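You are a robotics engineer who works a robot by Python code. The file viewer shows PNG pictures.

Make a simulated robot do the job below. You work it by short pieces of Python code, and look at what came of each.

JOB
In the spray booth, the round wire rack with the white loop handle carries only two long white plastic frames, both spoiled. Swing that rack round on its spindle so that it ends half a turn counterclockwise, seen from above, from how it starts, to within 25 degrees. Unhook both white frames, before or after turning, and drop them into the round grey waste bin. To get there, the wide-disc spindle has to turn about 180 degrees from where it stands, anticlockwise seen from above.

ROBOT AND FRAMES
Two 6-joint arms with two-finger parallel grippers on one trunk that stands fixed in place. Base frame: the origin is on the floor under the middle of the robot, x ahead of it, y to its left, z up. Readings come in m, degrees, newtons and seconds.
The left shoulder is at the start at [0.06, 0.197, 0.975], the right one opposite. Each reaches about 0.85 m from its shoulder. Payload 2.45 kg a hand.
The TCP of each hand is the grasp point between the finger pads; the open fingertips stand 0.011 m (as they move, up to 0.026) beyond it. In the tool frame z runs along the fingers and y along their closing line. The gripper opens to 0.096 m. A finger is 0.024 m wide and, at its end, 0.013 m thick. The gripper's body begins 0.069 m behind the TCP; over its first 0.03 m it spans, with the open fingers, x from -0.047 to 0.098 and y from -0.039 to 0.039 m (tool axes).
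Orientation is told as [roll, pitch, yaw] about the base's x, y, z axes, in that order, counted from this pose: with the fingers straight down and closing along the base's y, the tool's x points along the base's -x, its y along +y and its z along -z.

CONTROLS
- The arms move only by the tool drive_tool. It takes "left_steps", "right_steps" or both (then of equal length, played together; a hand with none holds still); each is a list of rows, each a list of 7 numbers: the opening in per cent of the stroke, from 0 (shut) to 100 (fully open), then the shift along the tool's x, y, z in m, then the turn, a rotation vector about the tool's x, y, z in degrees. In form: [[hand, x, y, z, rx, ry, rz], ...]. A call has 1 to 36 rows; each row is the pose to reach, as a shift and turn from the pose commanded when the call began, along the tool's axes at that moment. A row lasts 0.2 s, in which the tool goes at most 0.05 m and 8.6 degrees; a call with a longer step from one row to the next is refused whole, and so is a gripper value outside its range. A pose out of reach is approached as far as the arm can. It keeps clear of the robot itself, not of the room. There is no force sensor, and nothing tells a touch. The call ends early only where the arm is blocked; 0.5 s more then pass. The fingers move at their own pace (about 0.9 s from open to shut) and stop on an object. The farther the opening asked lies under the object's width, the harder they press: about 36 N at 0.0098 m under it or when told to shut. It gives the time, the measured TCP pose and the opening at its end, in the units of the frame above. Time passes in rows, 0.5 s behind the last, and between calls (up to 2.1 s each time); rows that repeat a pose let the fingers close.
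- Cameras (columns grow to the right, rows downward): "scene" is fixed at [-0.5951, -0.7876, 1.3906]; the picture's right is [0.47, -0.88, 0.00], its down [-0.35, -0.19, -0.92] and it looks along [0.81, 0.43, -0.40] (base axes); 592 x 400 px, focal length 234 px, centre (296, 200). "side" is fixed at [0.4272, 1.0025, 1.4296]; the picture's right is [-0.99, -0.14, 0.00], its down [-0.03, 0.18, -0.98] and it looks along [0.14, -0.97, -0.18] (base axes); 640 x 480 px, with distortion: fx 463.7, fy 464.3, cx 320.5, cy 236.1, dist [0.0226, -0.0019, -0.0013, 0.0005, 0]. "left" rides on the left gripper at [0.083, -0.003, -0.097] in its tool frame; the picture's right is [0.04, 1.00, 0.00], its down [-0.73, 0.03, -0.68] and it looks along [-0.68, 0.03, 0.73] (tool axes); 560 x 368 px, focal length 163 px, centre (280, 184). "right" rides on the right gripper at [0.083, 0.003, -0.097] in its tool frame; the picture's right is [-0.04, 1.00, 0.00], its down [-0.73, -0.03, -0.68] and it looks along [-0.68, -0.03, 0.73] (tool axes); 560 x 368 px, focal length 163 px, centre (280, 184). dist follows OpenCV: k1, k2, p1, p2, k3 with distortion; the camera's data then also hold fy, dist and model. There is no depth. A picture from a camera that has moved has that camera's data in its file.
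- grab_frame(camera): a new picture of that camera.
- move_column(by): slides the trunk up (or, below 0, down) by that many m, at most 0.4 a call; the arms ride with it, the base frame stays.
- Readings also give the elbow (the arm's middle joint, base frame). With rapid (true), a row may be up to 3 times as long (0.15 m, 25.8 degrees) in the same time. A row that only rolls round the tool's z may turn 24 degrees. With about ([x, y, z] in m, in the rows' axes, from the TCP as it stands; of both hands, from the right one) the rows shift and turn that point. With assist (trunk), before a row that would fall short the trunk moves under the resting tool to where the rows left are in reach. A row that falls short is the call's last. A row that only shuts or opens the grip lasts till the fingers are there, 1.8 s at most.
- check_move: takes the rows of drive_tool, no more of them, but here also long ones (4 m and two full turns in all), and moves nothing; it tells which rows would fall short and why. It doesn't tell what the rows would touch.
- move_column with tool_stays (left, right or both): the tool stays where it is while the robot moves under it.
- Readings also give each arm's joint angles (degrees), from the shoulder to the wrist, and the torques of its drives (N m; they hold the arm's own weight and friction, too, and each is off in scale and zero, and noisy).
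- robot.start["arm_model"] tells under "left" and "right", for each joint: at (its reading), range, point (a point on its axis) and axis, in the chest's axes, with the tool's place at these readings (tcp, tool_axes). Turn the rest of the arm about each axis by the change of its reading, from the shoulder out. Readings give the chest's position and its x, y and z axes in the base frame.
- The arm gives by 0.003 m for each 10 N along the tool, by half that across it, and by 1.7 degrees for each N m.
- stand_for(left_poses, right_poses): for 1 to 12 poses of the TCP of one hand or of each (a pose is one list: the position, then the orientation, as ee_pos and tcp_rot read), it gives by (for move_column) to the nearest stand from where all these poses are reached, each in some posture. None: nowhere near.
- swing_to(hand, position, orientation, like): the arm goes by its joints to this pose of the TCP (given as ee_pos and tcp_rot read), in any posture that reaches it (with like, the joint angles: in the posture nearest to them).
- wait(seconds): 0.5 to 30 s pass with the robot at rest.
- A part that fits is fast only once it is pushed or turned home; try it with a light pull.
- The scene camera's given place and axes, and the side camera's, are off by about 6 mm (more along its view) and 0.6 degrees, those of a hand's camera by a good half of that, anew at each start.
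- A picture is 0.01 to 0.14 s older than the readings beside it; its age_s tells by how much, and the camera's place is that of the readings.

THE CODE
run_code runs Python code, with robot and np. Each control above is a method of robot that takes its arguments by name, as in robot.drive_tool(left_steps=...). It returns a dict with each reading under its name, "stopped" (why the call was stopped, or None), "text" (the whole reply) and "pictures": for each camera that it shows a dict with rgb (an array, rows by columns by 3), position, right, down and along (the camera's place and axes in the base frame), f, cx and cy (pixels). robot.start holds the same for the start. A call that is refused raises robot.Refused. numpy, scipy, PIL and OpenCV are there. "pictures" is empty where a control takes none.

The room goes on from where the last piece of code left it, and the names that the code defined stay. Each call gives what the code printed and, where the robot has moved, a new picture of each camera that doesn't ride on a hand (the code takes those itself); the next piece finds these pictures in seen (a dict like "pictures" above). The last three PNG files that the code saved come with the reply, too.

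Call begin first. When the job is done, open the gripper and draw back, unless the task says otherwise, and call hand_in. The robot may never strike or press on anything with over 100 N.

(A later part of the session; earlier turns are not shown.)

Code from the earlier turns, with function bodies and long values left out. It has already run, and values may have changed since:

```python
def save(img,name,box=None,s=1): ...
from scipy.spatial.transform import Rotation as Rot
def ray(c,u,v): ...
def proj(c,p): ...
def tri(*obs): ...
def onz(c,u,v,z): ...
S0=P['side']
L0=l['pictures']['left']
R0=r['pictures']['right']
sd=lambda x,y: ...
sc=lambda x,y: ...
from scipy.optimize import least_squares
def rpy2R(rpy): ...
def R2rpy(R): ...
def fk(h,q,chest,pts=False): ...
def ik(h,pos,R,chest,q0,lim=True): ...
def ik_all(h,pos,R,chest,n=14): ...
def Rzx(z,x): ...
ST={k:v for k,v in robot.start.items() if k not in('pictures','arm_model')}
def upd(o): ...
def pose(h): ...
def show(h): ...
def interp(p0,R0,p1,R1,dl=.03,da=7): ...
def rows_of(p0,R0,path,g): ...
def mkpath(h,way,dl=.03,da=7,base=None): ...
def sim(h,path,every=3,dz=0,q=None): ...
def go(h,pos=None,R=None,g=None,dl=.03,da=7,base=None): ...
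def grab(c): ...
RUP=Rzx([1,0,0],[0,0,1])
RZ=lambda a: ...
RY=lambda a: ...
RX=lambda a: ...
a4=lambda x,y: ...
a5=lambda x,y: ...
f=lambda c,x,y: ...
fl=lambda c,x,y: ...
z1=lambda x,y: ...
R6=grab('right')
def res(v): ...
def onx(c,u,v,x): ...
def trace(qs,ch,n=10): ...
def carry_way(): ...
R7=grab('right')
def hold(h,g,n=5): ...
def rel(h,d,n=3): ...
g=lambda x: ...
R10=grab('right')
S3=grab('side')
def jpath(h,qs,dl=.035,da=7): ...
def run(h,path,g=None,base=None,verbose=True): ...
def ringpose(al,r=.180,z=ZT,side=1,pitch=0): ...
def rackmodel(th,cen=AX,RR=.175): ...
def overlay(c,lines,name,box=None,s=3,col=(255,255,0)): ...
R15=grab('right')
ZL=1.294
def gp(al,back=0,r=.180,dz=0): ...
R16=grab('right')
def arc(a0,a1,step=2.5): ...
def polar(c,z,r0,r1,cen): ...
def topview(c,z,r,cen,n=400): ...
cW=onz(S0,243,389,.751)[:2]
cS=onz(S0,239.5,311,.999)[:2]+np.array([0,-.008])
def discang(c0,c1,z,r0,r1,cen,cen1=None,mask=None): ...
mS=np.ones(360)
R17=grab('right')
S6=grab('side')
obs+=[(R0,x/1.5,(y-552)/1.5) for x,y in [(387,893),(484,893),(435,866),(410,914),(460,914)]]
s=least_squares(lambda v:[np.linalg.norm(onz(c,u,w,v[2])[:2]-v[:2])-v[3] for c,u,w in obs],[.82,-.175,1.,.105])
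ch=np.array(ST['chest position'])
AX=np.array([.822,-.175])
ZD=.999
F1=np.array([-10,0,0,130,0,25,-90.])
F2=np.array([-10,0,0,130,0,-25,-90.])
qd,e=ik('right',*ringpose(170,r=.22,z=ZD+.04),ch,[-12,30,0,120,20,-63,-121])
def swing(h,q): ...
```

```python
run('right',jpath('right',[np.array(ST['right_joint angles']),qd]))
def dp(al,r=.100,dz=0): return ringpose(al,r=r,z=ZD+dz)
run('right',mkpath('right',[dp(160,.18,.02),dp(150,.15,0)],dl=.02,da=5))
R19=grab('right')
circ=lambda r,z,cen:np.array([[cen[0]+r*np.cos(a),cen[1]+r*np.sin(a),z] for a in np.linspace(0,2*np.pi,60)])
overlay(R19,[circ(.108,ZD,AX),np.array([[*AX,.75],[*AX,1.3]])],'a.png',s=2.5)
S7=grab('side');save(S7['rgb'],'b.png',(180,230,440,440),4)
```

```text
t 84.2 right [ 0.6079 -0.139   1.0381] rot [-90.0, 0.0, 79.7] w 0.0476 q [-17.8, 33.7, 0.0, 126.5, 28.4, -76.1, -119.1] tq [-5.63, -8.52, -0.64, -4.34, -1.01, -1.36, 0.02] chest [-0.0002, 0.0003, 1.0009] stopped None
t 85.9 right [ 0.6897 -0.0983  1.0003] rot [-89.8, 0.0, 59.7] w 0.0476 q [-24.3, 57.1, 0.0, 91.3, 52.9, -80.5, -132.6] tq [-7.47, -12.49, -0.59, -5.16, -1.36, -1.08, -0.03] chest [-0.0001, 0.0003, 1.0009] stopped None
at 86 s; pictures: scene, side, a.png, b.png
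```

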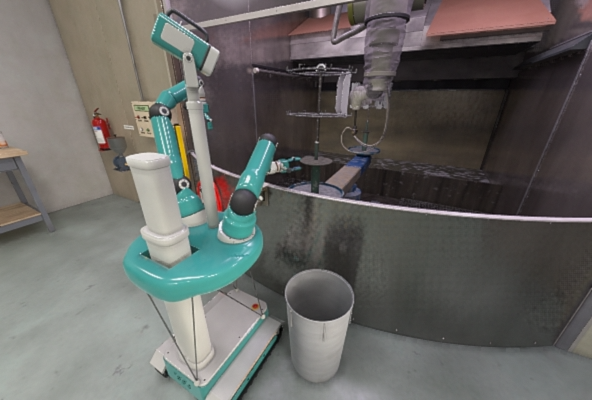

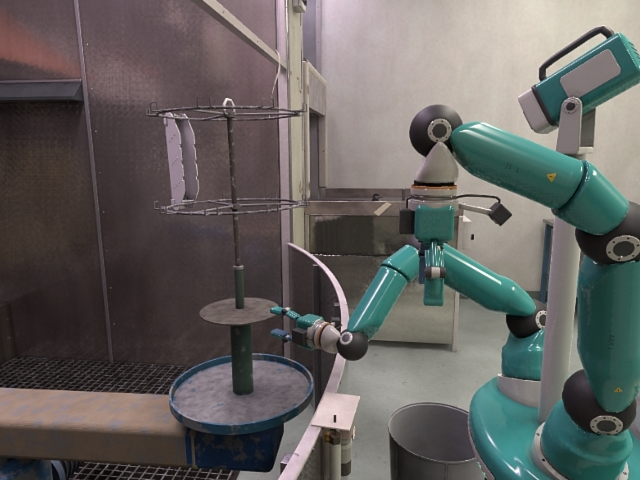

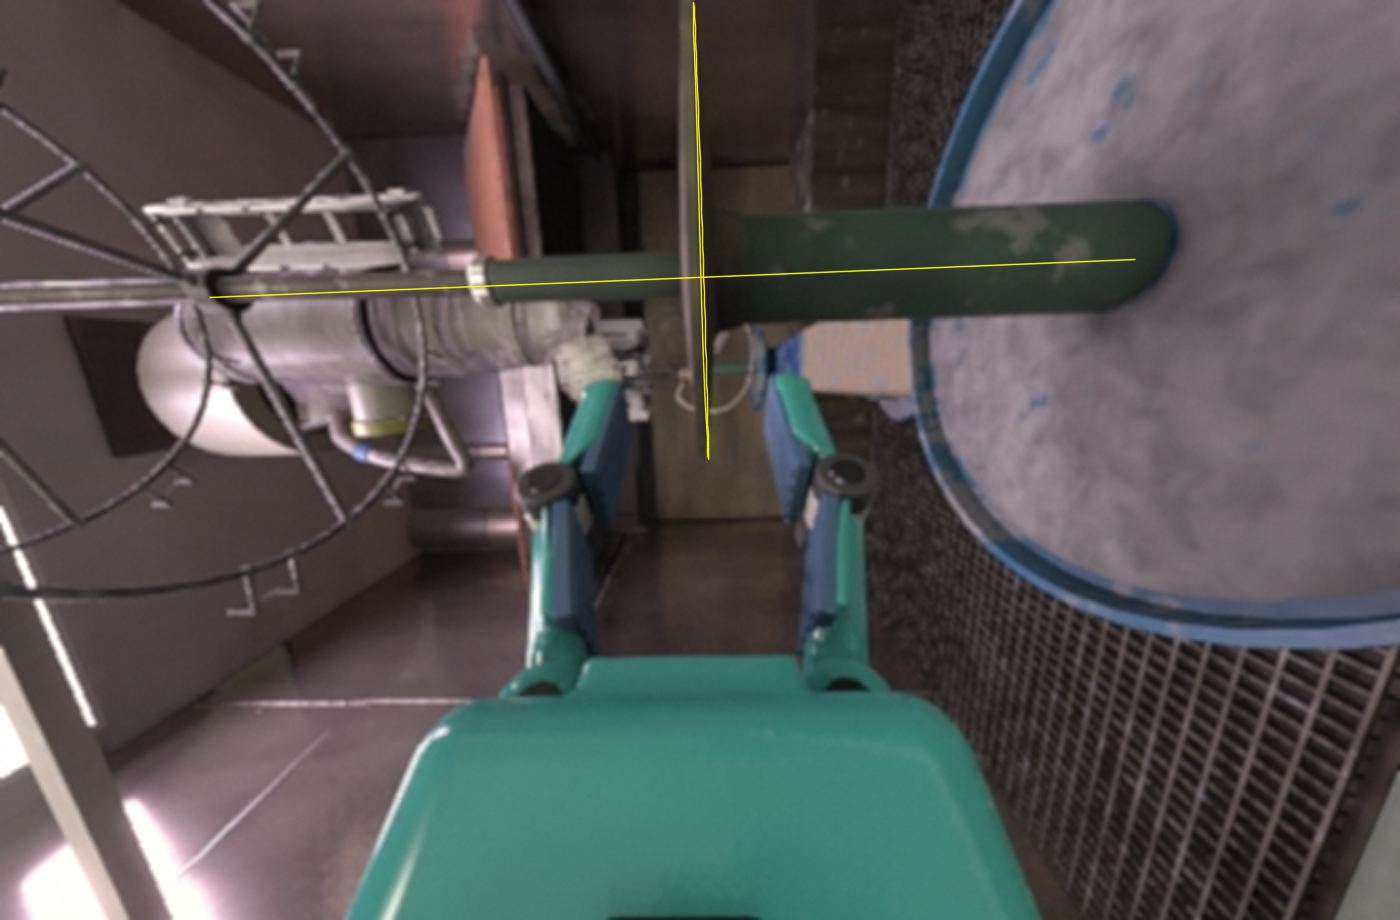

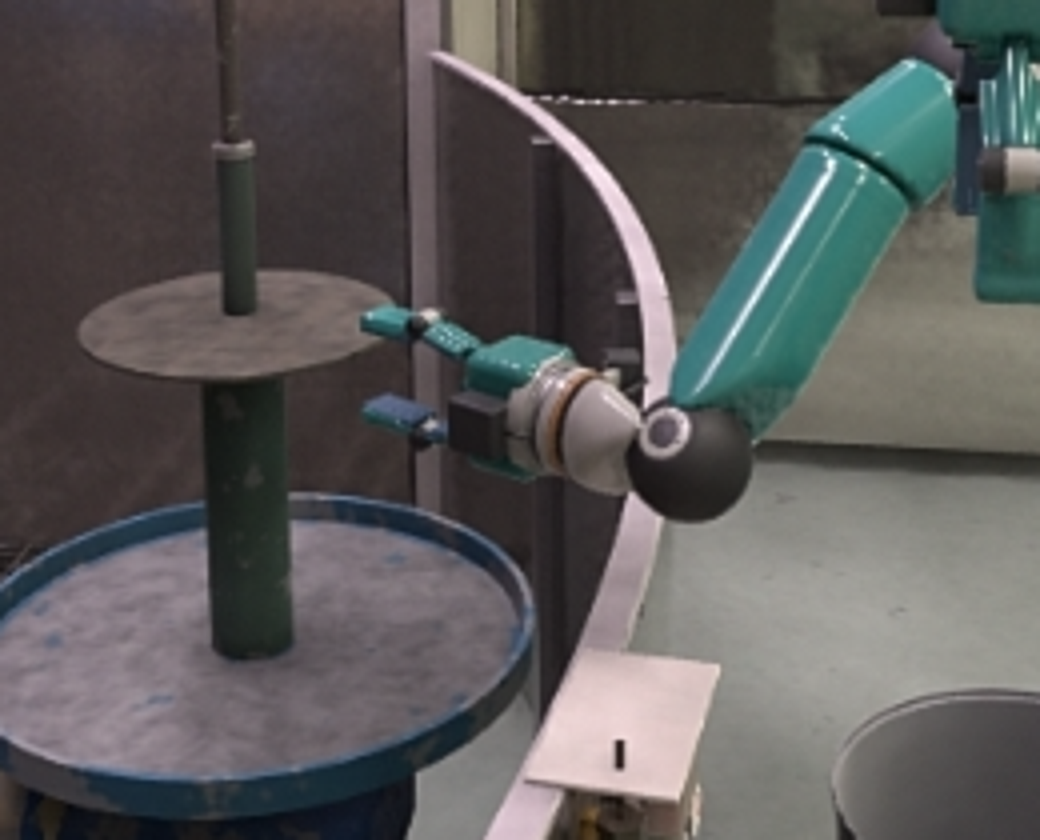

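```python
print(tri(f(R19,478,280),f(R16,878,230),f(R15,838,203),(R17,310+170/4,368/4),f(R7,709,546),(R10,140+431/3,665/3),(L0,140,264)))
ZD=1.002
run('right',mkpath('right',[dp(150,.102)],dl=.012),g=25)
R20=grab('right')
overlay(R20,[circ(.108,ZD,AX),np.array([[*AX,.75],[*AX,1.3]])],'a.png',(180,40,380,260),s=5)
```

```text
(array([ 0.8131, -0.1739,  1.1251]), [0.0037, 0.0025, 0.0028, 0.0025, 0.0038, 0.0048, 0.0037])
t 87.5 right [ 0.7347 -0.1258  1.0016] rot [-90.3, 0.3, 60.1] w 0.0236 q [-19.6, 59.5, 0.0, 82.0, 49.2, -74.0, -136.5] tq [-8.55, -13.11, -0.51, -5.46, -1.37, -1.06, -0.01] chest [-0.0, 0.0003, 1.0009] stopped None
at 87 s; pictures: scene, side, a.png
```

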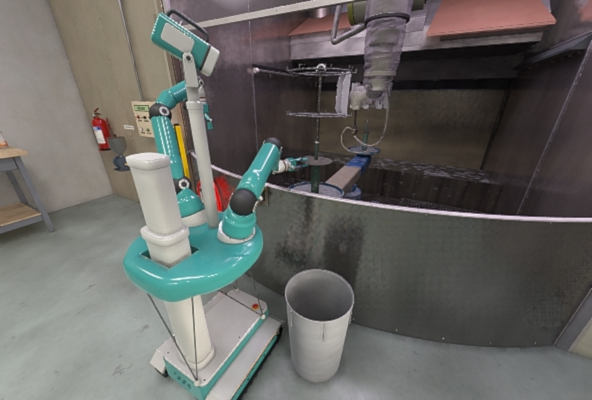

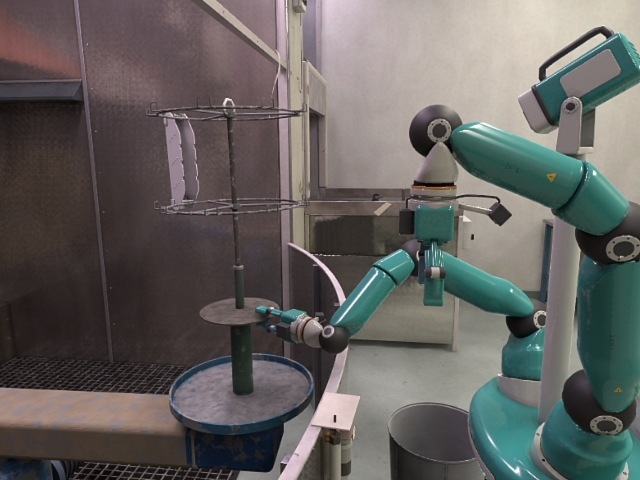

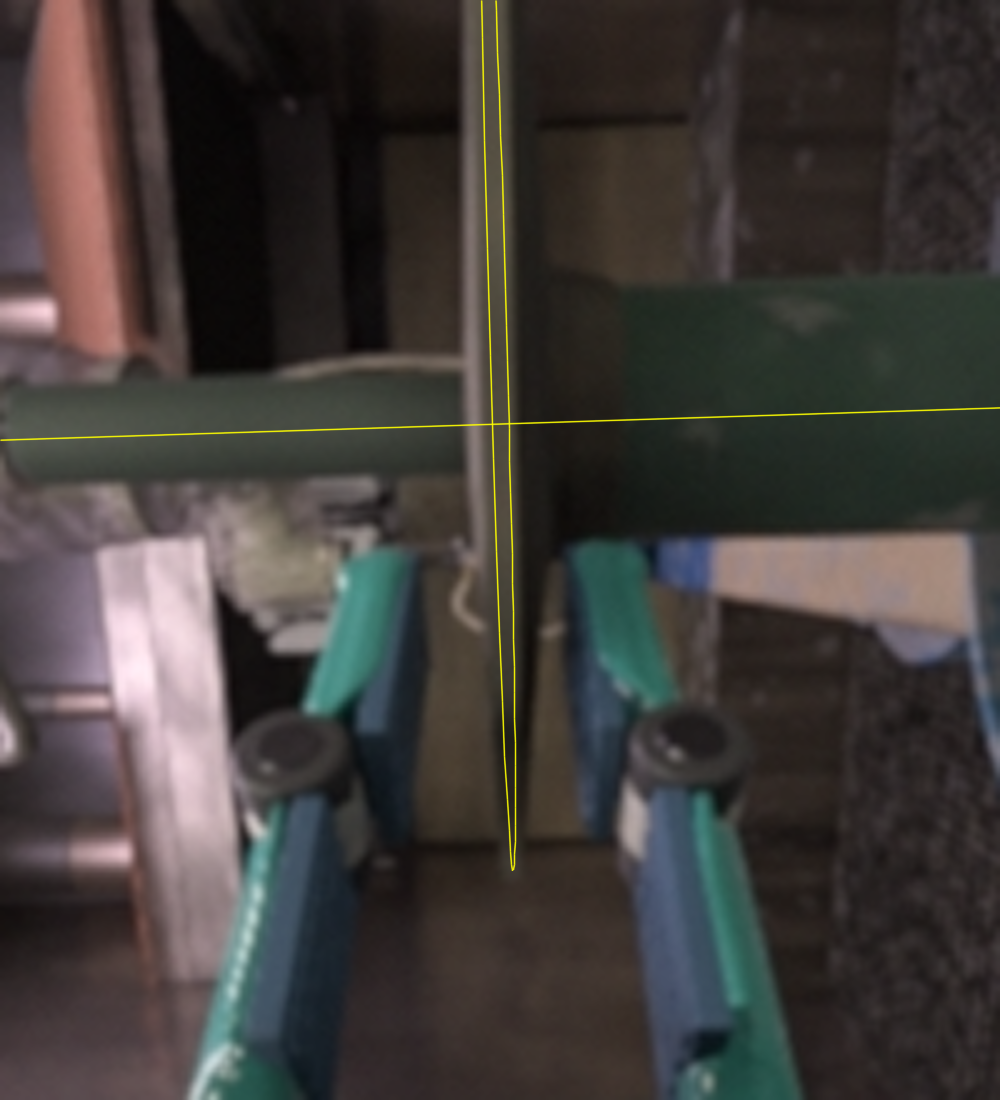

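```python
AX=np.array([.819,-.175])
hold('right',10,2);hold('right',1,4)
def turn(d,vmax=2.0):
    p,R=pose('right');c=np.r_[AX,0]
    n=int(np.ceil(abs(d)/vmax))+4
    v=np.minimum(np.minimum(np.arange(1,n+1),np.arange(n,0,-1))/5,1);a=np.cumsum(v)/v.sum()*d
    path=[(c+RZ(x)@(p-c),RZ(x)@R) for x in a]
    run('right',path)
    p1,R1_=pose('right');e=R1_.T@(p1-path[-1][0])
    print('dev in tool axes mm',(e*1000).round(1),'rot dev',Rot.from_matrix(path[-1][1].T@R1_).as_rotvec(degrees=True).round(2))
turn(12,1.2)
S8=grab('side')
print('small',discang(S0,S8,.999,.04,.092,cS,mask=mS),'wide',discang(S0,S8,.751,.08,.16,cW,mask=mS))
save(np.vstack([np.asarray(S6['rgb'])[85:235,140:340],np.asarray(S8['rgb'])[85:235,140:340]]),'a.png',s=4)
```

```text
t 88.2 right [ 0.7352 -0.1244  1.0006] rot [-90.3, 0.0, 60.2] w 0.0104 q [-19.6, 59.7, 0.0, 82.0, 49.1, -74.1, -136.0] tq [-9.18, -15.71, -0.9, -7.3, -2.04, -1.92, 0.0] chest [0.0005, 0.0002, 1.0008] stopped None
t 89.6 right [ 0.7352 -0.1245  1.0004] rot [-89.9, 0.0, 60.4] w 0.0095 q [-19.6, 59.5, 0.0, 82.2, 49.4, -73.8, -136.1] tq [-9.62, -17.09, -0.77, -8.55, -2.81, -2.45, -0.04] chest [0.0007, 0.0002, 1.0009] stopped None
t 93.3 right [ 0.7271 -0.1421  0.9995] rot [-89.8, -0.1, 72.3] w 0.0095 q [-14.3, 51.6, 0.0, 95.7, 33.4, -68.0, -126.5] tq [-11.19, -18.7, -0.72, -9.78, -2.8, -3.85, -0.07] chest [0.001, -0.0, 1.0] stopped None
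dev in tool axes mm [-1.1  0.9  0.3] rot dev [-0.1  0.1  0.1]
small (12, 0.46, 'next', 279, 0.22) wide (0, 0.93, 'next', 180, 0.22)
at 93 s; pictures: scene, side, a.png
```

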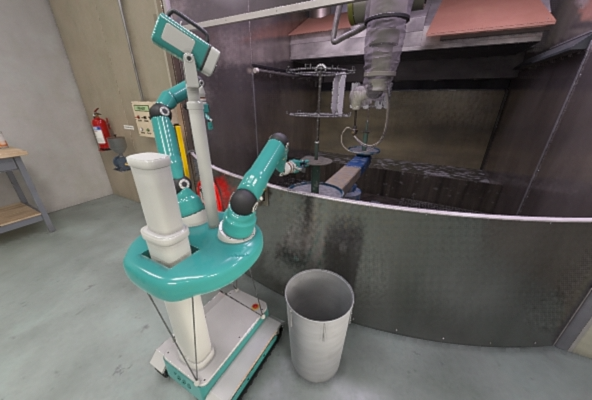

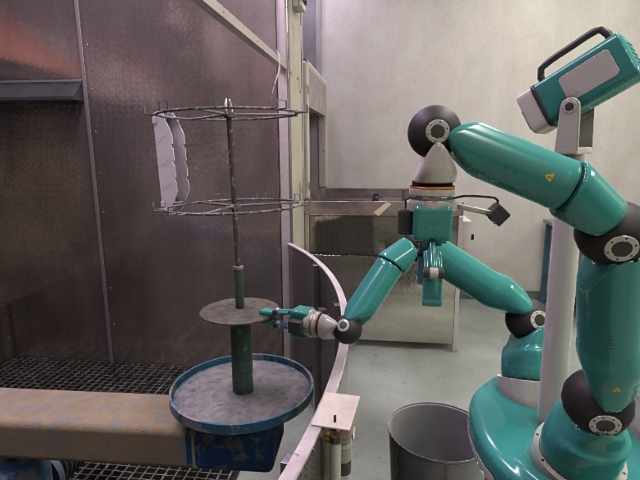

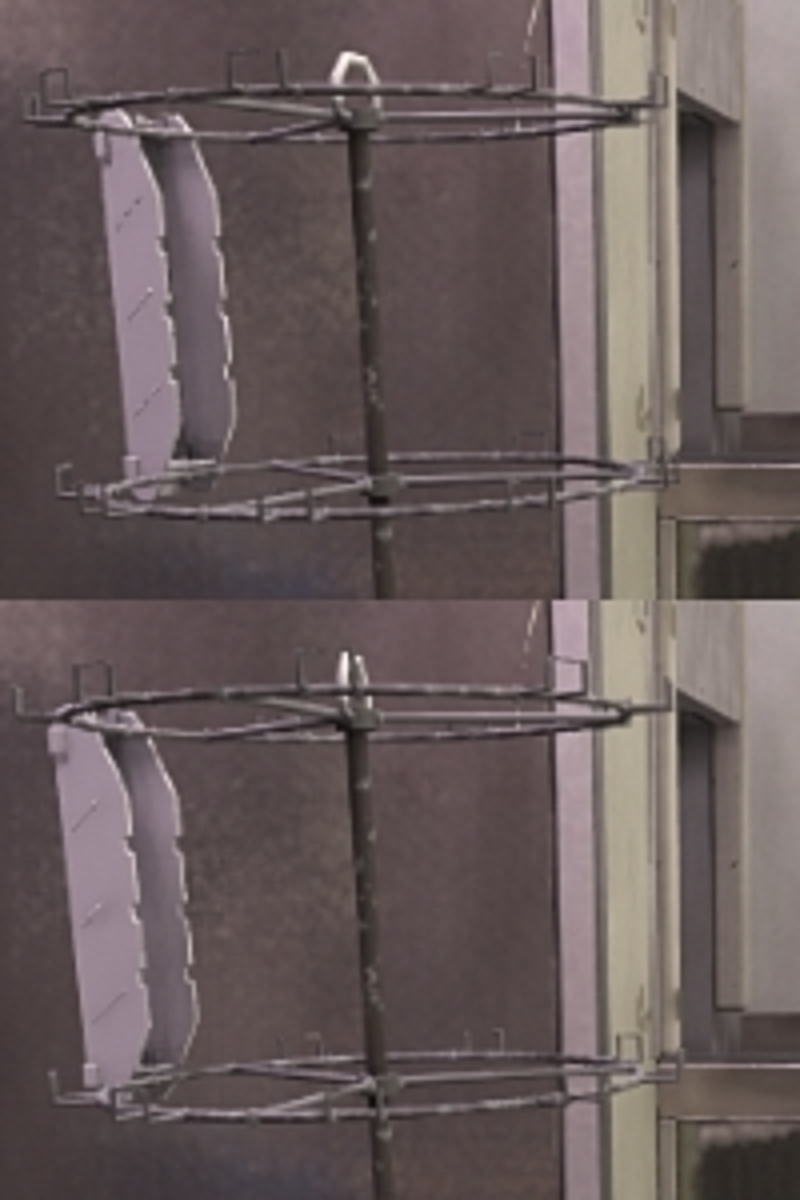

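```python
rel('right',[0,0,-.002],1)
turn(24)
```

```text
t 93.6 right [ 0.7271 -0.1421  0.9995] rot [-89.8, -0.1, 72.3] w 0.0095 q [-14.3, 51.7, 0.0, 95.7, 33.4, -68.0, -126.4] tq [-10.22, -17.44, -0.55, -9.98, -2.76, -3.65, -0.06] chest [0.0009, 0.0001, 1.0001] stopped None
t 97.0 right [ 0.7201 -0.1817  0.999 ] rot [-89.6, -0.1, 96.6] w 0.0095 q [1.1, 42.5, 0.0, 104.0, -8.9, -54.2, -105.0] tq [-9.24, -16.55, -0.76, -9.02, -0.69, -3.87, -0.2] chest [0.002, -0.0007, 1.0003] stopped None
dev in tool axes mm [-0.8  0.5 -1.5] rot dev [-0.2 -0.3 -0. ]
at 97 s; pictures: scene, side
```

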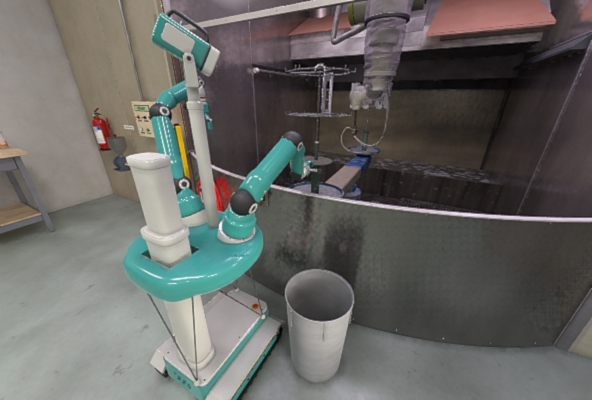

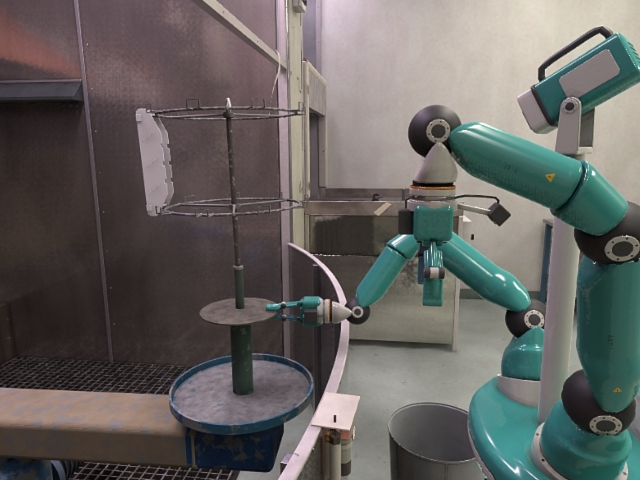

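```python
rel('right',[0,0,-.002],1)
turn(24)
hold('right',40,3)
def back_for_stroke(a_from,a_to):
    path=mkpath('right',[dp(a_from,.155)],dl=.02)
    path+=[dp(a,.155) for a in np.linspace(a_from,a_to,int(abs(a_from-a_to)/5)+1)[1:]]
    run('right',path)
ZD=.999
back_for_stroke(210,150)
S9=grab('side');R21=grab('right')
print('small',discang(S0,S9,.999,.04,.092,cS,mask=mS))
overlay(S9,[x+[0,0,-.009] for x in rackmodel(60,[.821,-.178])],'a.png',(125,85,340,235),5)
overlay(R21,rackmodel(60),'b.png',s=2)
```

```text
t 97.4 right [ 0.7201 -0.1817  0.999 ] rot [-89.7, 0.0, 96.6] w 0.0095 q [1.2, 42.6, 0.0, 104.0, -9.0, -54.4, -104.9] tq [-7.45, -15.14, -0.76, -8.62, -0.61, -3.35, -0.18] chest [0.002, -0.0005, 1.0003] stopped None
t 100.9 right [ 0.7306 -0.2215  1.0004] rot [-89.8, 0.1, 120.6] w 0.0095 q [15.0, 44.8, 0.0, 87.3, -63.3, -49.9, -65.2] tq [-6.38, -15.15, -0.64, -7.97, 0.99, -2.02, -0.26] chest [0.0017, -0.0005, 1.0003] stopped None
dev in tool axes mm [-0.3 -1.4 -0.8] rot dev [ 0.1  0.  -0.1]
t 102.8 right [ 0.7302 -0.2224  0.9986] rot [-90.2, 0.4, 120.2] w 0.0382 q [15.1, 45.0, 0.0, 87.5, -62.3, -50.4, -66.6] tq [-8.04, -12.63, -0.68, -5.87, 0.38, -1.25, -0.03] chest [0.0005, 0.0, 1.001] stopped None
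t 106.2 right [ 0.6852 -0.0975  0.9992] rot [-89.9, 0.0, 60.0] w 0.0382 q [-24.6, 56.6, 0.0, 92.6, 53.0, -80.9, -132.1] tq [-7.1, -12.5, -0.61, -5.12, -1.35, -1.14, 0.01] chest [0.0004, 0.0, 1.001] stopped None
small (61, 0.39, 'next', 343, 0.27)
at 106 s; pictures: scene, side, a.png, b.png
```

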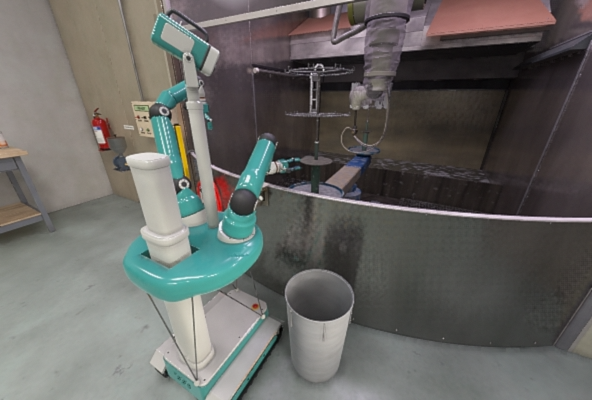

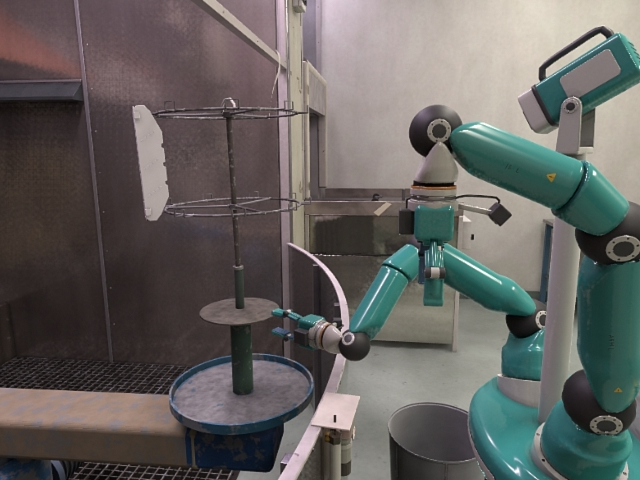

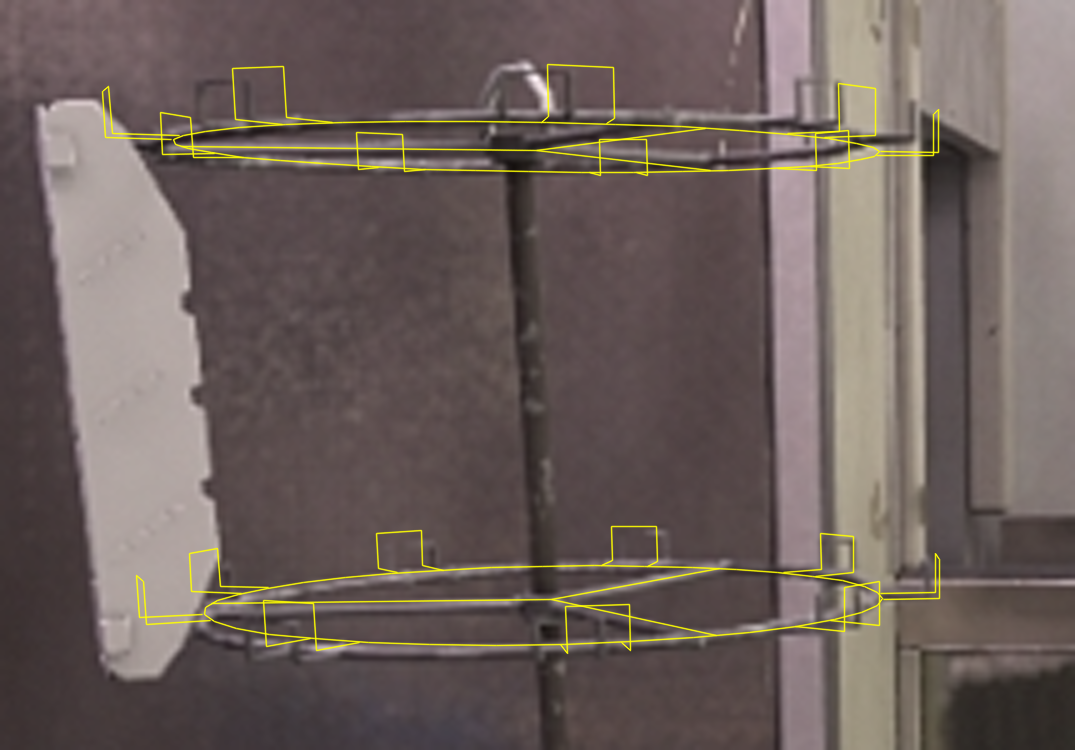

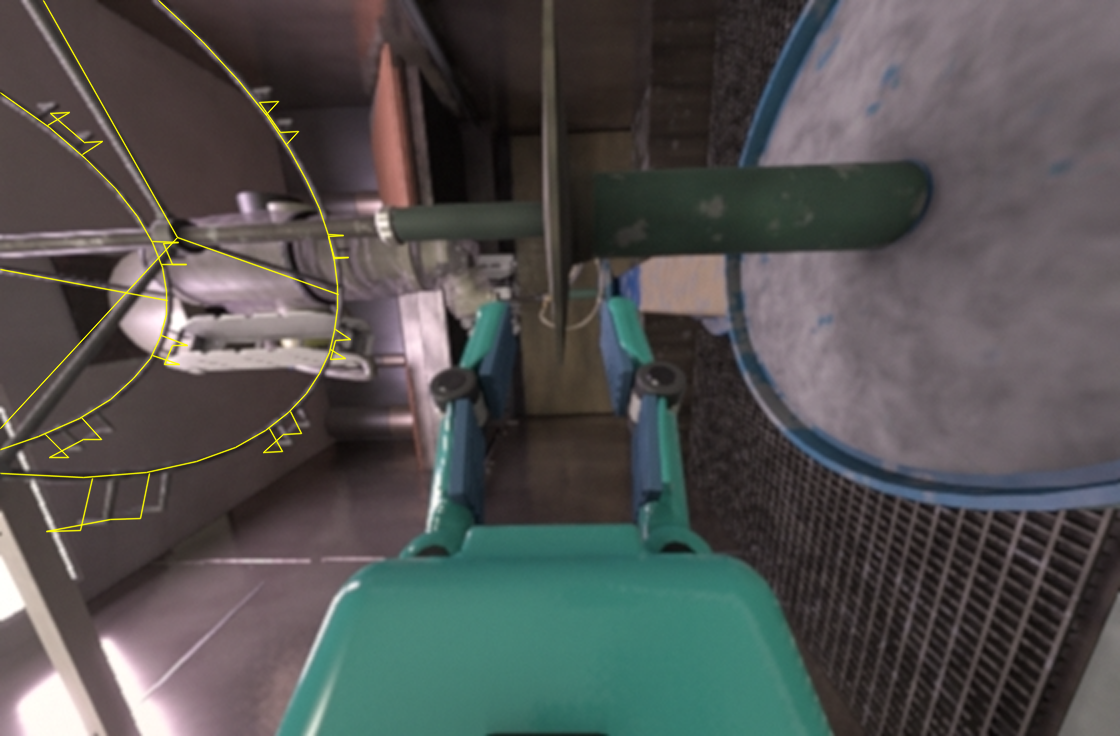

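```python
ZD=.9985
def stroke():
    run('right',mkpath('right',[dp(150,.102)],dl=.015),g=30)
    hold('right',12,2);hold('right',3,3)
    turn(60,2.2)
    hold('right',40,3)
stroke()
back_for_stroke(210,150)
S10=grab('side');R22=grab('right')
print('small',discang(S0,S10,.999,.04,.092,cS,mask=mS),discang(S9,S10,.999,.04,.092,cS,mask=mS))
overlay(R22,rackmodel(120),'b.png',s=2)
```

```text
t 107.4 right [ 0.7308 -0.1237  0.9978] rot [-89.9, 0.0, 60.0] w 0.0284 q [-19.8, 59.5, 0.0, 82.8, 49.9, -74.5, -136.0] tq [-8.31, -13.08, -0.7, -5.33, -1.41, -1.08, 0.01] chest [0.0003, 0.0001, 1.001] stopped None
t 108.4 right [ 0.7322 -0.1243  0.9981] rot [-90.1, 0.3, 60.0] w 0.0112 q [-19.8, 59.7, 0.0, 82.6, 49.5, -74.8, -136.1] tq [-8.3, -12.67, -0.79, -5.58, -1.2, -0.98, -0.05] chest [0.0004, 0.0, 1.001] stopped None
t 109.6 right [ 0.7312 -0.1234  0.9991] rot [-90.3, 0.3, 60.0] w 0.0091 q [-19.8, 59.6, 0.0, 82.7, 49.5, -74.8, -136.1] tq [-8.2, -11.55, -0.7, -4.83, -0.79, -0.72, -0.04] chest [0.0003, 0.0, 1.001] stopped None
t 116.4 right [ 0.7282 -0.2258  0.9989] rot [-90.4, 0.0, 120.3] w 0.0091 q [15.5, 45.0, 0.0, 87.6, -62.8, -50.9, -65.9] tq [-6.56, -10.57, -0.88, -4.89, 0.36, -0.22, 0.0] chest [-0.0004, -0.001, 1.0001] stopped None
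dev in tool axes mm [-0.6  0.2 -2.2] rot dev [ 0.1 -0.3  0.3]
t 117.5 right [ 0.7313 -0.2244  0.9965] rot [-90.4, -0.1, 120.3] w 0.0382 q [15.5, 45.3, 0.0, 87.1, -63.0, -50.8, -65.7] tq [-7.84, -12.49, -0.92, -5.6, 0.52, -1.38, -0.05] chest [0.0001, -0.0002, 1.0009] stopped None
t 121.0 right [ 0.6831 -0.0977  0.9978] rot [-89.9, 0.2, 59.8] w 0.0382 q [-24.6, 56.7, 0.0, 92.8, 53.0, -81.4, -132.0] tq [-7.28, -12.32, -0.79, -5.07, -1.36, -1.11, 0.0] chest [0.0001, -0.0003, 1.0009] stopped None
small (146, 0.17, 'next', 349, 0.15) (62, 0.36, 'next', 1, 0.16)
at 121 s; pictures: scene, side, b.png
```

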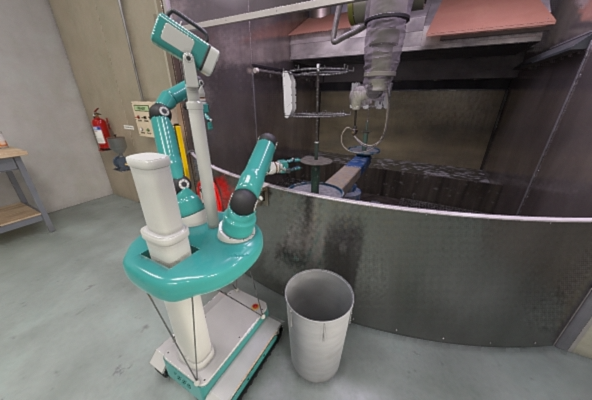

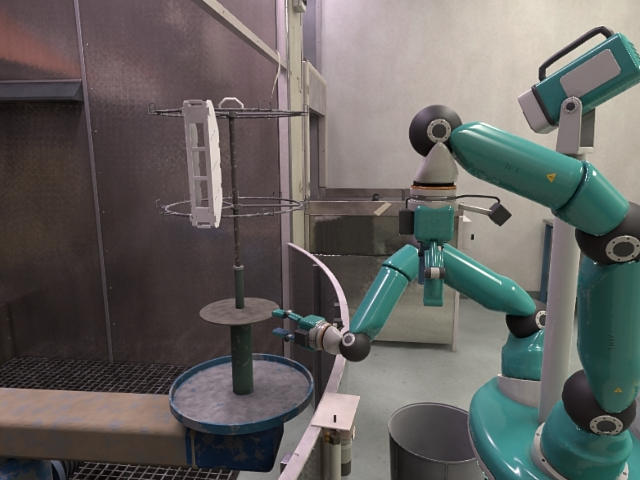

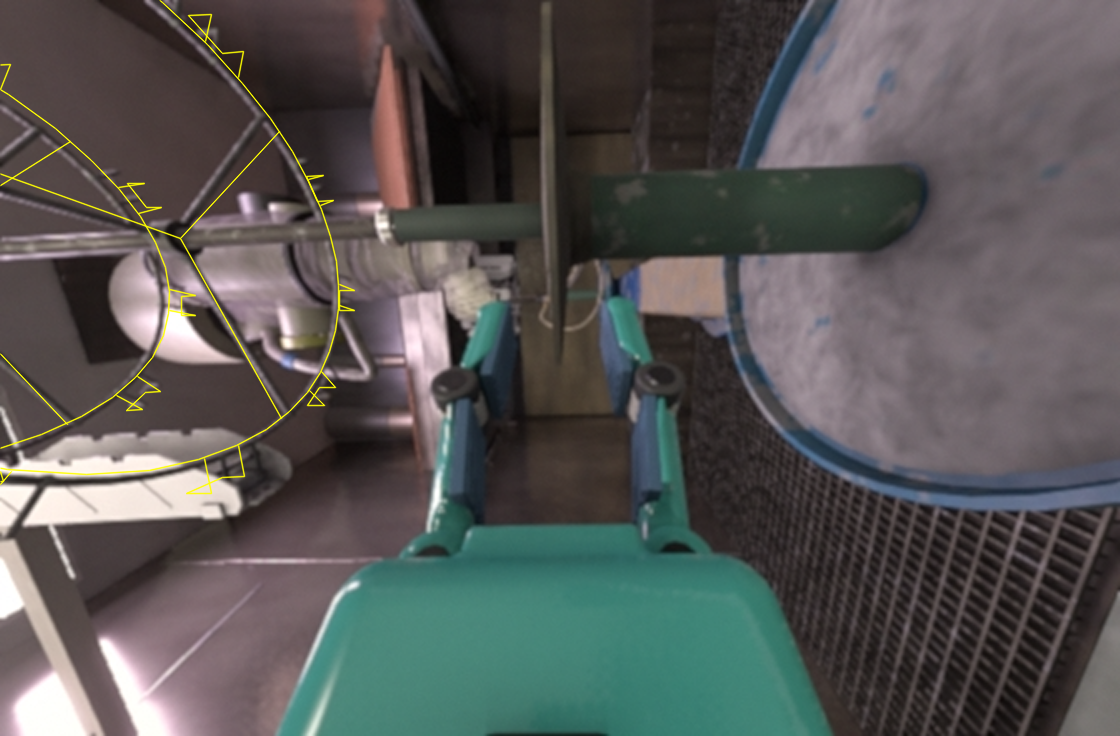

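```python
ZD=.9995
stroke()
back_for_stroke(210,180)
run('right',mkpath('right',[dp(175,.22,.04)],dl=.02))
S11=grab('side');R23=grab('right')
print('small',discang(S0,S11,.999,.04,.092,cS,mask=mS),discang(S10,S11,.999,.04,.092,cS,mask=mS))
overlay(R23,rackmodel(180),'b.png',s=2)
```

```text
t 122.2 right [ 0.731  -0.1232  1.0012] rot [-90.1, -0.2, 60.1] w 0.0289 q [-19.9, 59.3, 0.0, 82.9, 49.6, -74.6, -135.7] tq [-7.72, -13.24, -0.47, -5.51, -1.39, -1.0, 0.0] chest [0.0001, -0.0002, 1.0009] stopped None
t 123.1 right [ 0.7299 -0.1248  1.0005] rot [-90.1, -0.2, 60.1] w 0.0116 q [-19.8, 59.1, 0.0, 83.1, 49.5, -74.5, -135.6] tq [-8.59, -13.17, -0.67, -5.8, -1.45, -1.17, -0.02] chest [0.0002, -0.0002, 1.0009] stopped None
t 124.1 right [ 0.7295 -0.1242  1.0007] rot [-89.9, -0.1, 60.0] w 0.0089 q [-19.9, 59.3, 0.0, 82.9, 49.8, -74.5, -135.8] tq [-11.22, -14.42, -0.48, -7.55, -2.56, -1.42, -0.05] chest [0.0004, -0.0004, 1.0009] stopped None
t 131.0 right [ 0.7307 -0.2297  1.0012] rot [-89.6, 0.1, 120.2] w 0.0089 q [15.5, 44.6, 0.0, 87.0, -63.9, -49.6, -64.5] tq [-10.49, -14.85, -0.76, -8.54, 1.31, -2.33, -0.02] chest [-0.0, -0.0006, 1.0009] stopped None
dev in tool axes mm [ 2.5 -0.5 -0.9] rot dev [-0.3 -0.2 -0.2]
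t 132.1 right [ 0.7329 -0.2285  1.0016] rot [-90.0, 0.1, 120.3] w 0.038 q [15.4, 45.0, 0.0, 86.4, -63.7, -49.8, -64.4] tq [-7.89, -12.44, -0.61, -5.7, 0.5, -1.34, -0.01] chest [0.0001, -0.0003, 1.0009] stopped None
t 134.4 right [ 0.6649 -0.1738  1.0001] rot [-89.7, 0.1, 89.9] w 0.038 q [-3.3, 38.7, 0.0, 117.7, 3.8, -66.4, -111.7] tq [-7.32, -9.93, -0.66, -4.96, -0.67, -1.35, -0.06] chest [-0.0001, -0.0004, 1.0009] stopped None
t 135.6 right [ 0.5994 -0.1547  1.0374] rot [-90.3, -0.3, 84.8] w 0.038 q [-12.6, 30.4, 0.0, 130.8, 18.1, -74.1, -115.4] tq [-5.89, -8.29, -0.79, -4.62, -0.87, -1.35, -0.03] chest [0.0001, -0.0002, 1.0009] stopped None
small (178, 0.22, 'next', 108, 0.17) (70, 0.37, 'next', 127, 0.21)
at 136 s; pictures: scene, side, b.png
```

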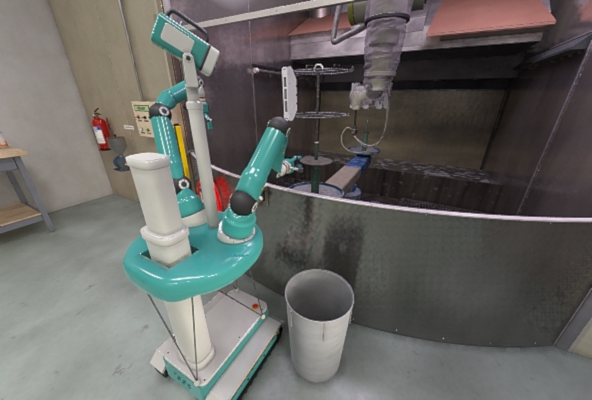

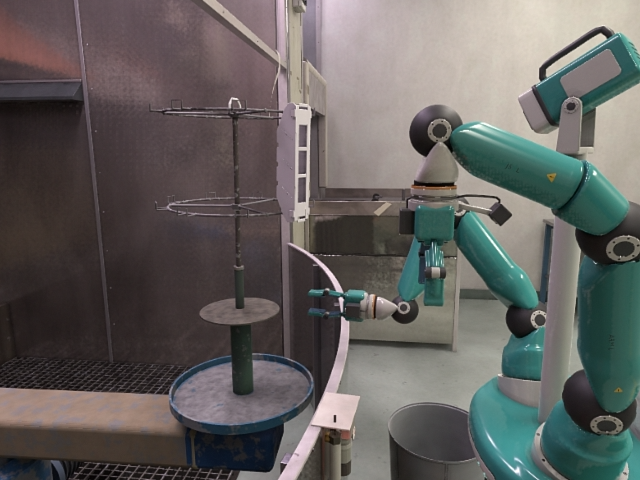

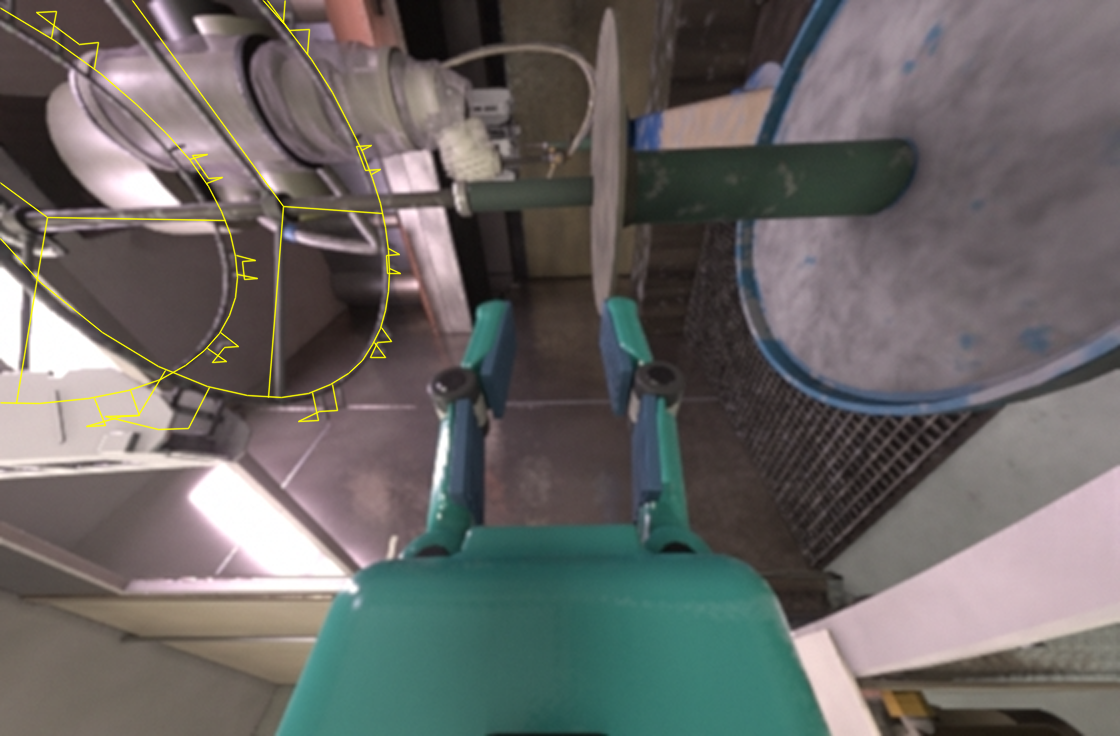

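```python
run('right',jpath('right',[np.array(ST['right_joint angles']),F2]),g=100)
swing('right',F1)
ch=np.array(ST['chest position'])
qv,e=ik('right',np.array([.47,-.10,1.36]),RZ(-10)@RUP,ch,[-45,-5,0,100,-95,52,-100]);print(qv,e)
trace([np.array(ST['right_joint angles']),qv],ch,4)
c2=ch+[0,0,.11]
for al in (148,152):
  for r,z in[(.29,1.46),(.204,1.44),(.204,1.47),(.31,1.47)]:
    print(al,r,z,*ik('right',ringpose(al,r=r,z=z)[0],RZ(al-180)@RUP,c2,qv+[0,30,0,-30,0,10,0]))
```

```text
t 136.9 right [ 0.5421 -0.1573  1.1456] rot [-78.7, -19.2, 100.9] w 0.0962 q [-10.3, -0.6, 0.0, 130.0, 0.2, -24.4, -90.7] tq [-3.6, -4.03, -0.82, -6.87, -0.45, -1.43, 0.02] chest [-0.0, -0.0002, 1.0009] stopped None
t 138.7 right [ 0.4234 -0.1297  1.0044] rot [-28.7, -19.4, 100.5] w 0.0962 q [-10.4, -0.5, 0.0, 130.0, -0.8, 25.4, -89.0] tq [-2.85, -3.5, -0.53, -6.33, 0.2, -0.67, -0.06] chest [-0.0001, -0.0002, 1.0009] stopped None
[ -52.4295   -0.5955    0.      106.8813 -102.1121   64.1833  -89.8628] 3.8891105313864243e-13
[-10.  -0.   0. 130.  -1.  25. -89.] tcp [ 0.42 -0.13  1.01] z [ 0.42  0.38 -0.83] x [ 0.17 -0.93 -0.33] el [ 0.09 -0.31  1.32] wr [ 0.33 -0.21  1.19]
[-21.  -1.   0. 124. -26.  35. -89.] tcp [ 0.43 -0.12  1.04] z [ 0.46  0.21 -0.86] x [ 0.54 -0.84  0.08] el [ 0.09 -0.3   1.32] wr [ 0.33 -0.17  1.23]
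[-31.  -1.   0. 118. -51.  45. -89.] tcp [ 0.46 -0.13  1.11] z [ 0.65  0.01 -0.76] x [ 0.63 -0.57  0.53] el [ 0.09 -0.3   1.32] wr [ 0.32 -0.13  1.28]
[-42.  -1.   0. 113. -77.  54. -90.] tcp [ 0.48 -0.12  1.22] z [ 0.88 -0.13 -0.46] x [ 0.42 -0.25  0.87] el [ 0.08 -0.29  1.32] wr [ 0.29 -0.09  1.32]
[ -52.   -1.    0.  107. -102.   64.  -90.] tcp [ 0.47 -0.1   1.36] z [ 0.98 -0.17  0.  ] x [0. 0. 1.] el [ 0.08 -0.29  1.33] wr [ 0.25 -0.06  1.36]
148 0.29 1.46 [ -50.4684   36.0151    0.       65.9033 -102.1846   83.4054  -93.7632] 1.0684319799549005e-11
148 0.204 1.44 [ -40.8786   39.496     0.       60.2322 -103.9901   73.7357  -93.7596] 1.7539842241894435e-10
148 0.204 1.47 [ -41.7116   41.3241    0.       51.2258 -101.7483   72.9446 -101.2571] 4.438647080666053e-12
148 0.31 1.47 [ -52.8864   35.9197    0.       64.9203 -101.5577   85.5038  -95.313 ] 1.83956220641025e-10
152 0.29 1.46 [ -49.9029   29.0273    0.       75.8966 -102.6174   79.5149  -90.6969] 3.895080279519816e-14
152 0.204 1.44 [ -39.8996   33.5116    0.       69.2053 -105.0642   69.5564  -90.5048] 2.5501128037859496e-14
152 0.204 1.47 [ -40.79     34.697     0.       61.4953 -102.4288   68.8595  -97.5078] 8.312283953968061e-11
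152 0.31 1.47 [ -52.4754   28.5863    0.       75.3922 -101.7363   81.751   -92.1656] 4.889956042371162e-14
at 139 s; pictures: scene, side
```

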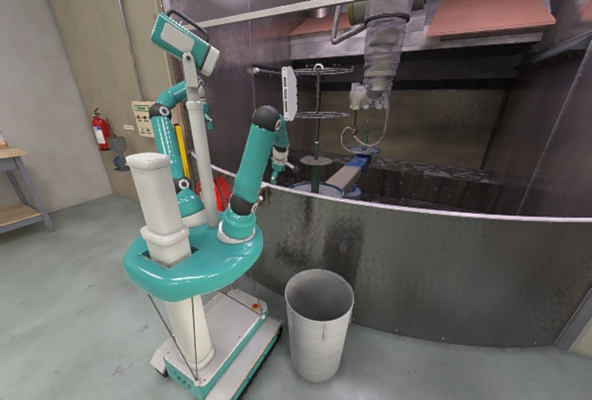

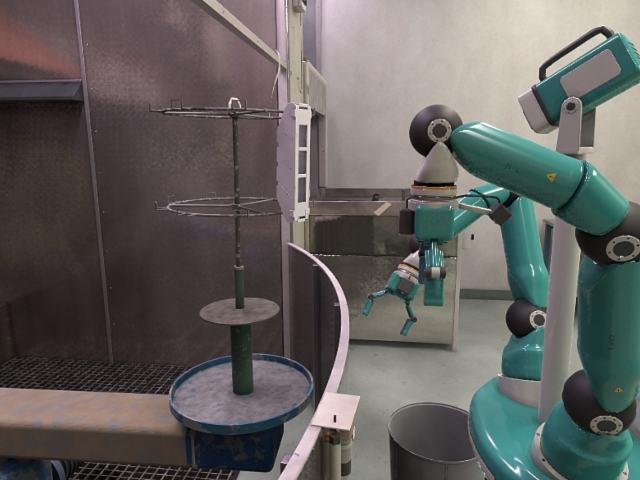

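```python
run('right',jpath('right',[np.array(ST['right_joint angles']),qv]))
upd(robot.move_column(by=0.11))
go('right',[.52,-.10,1.50],RZ(-15)@RUP)
V1=grab('right')
go('right',ringpose(151,r=.30,z=1.47)[0],RZ(-29)@RUP)
V2=grab('right')
overlay(V1,rackmodel(176),'a.png',s=2.5);overlay(V2,rackmodel(176),'b.png',s=2.5)
```

```text
t 142.6 right [ 0.471  -0.0988  1.3592] rot [-76.9, 89.7, 93.3] w 0.0962 q [-52.6, -0.6, 0.0, 106.5, -101.8, 64.1, -90.0] tq [-2.16, -2.28, -0.71, -6.3, -1.7, -0.16, -0.01] chest [-0.0, -0.0002, 1.0009] stopped None
t 145.4 right [ 0.5199 -0.0985  1.5011] rot [45.3, 89.8, -149.9] w 0.0962 q [-48.9, 8.6, 0.0, 90.8, -100.3, 64.6, -96.5] tq [-4.44, -3.27, -0.77, -6.14, -1.72, -0.26, 0.03] chest [0.0, 0.0004, 1.11] stopped None
t 147.0 right [ 0.558  -0.0289  1.4682] rot [-158.4, 89.8, -7.3] w 0.0962 q [-51.5, 30.5, 0.0, 72.0, -102.0, 81.4, -93.3] tq [-4.78, -7.36, -0.7, -6.34, -1.76, -0.25, -0.02] chest [0.0001, 0.0002, 1.11] stopped None
at 147 s; pictures: scene, side, a.png, b.png
```

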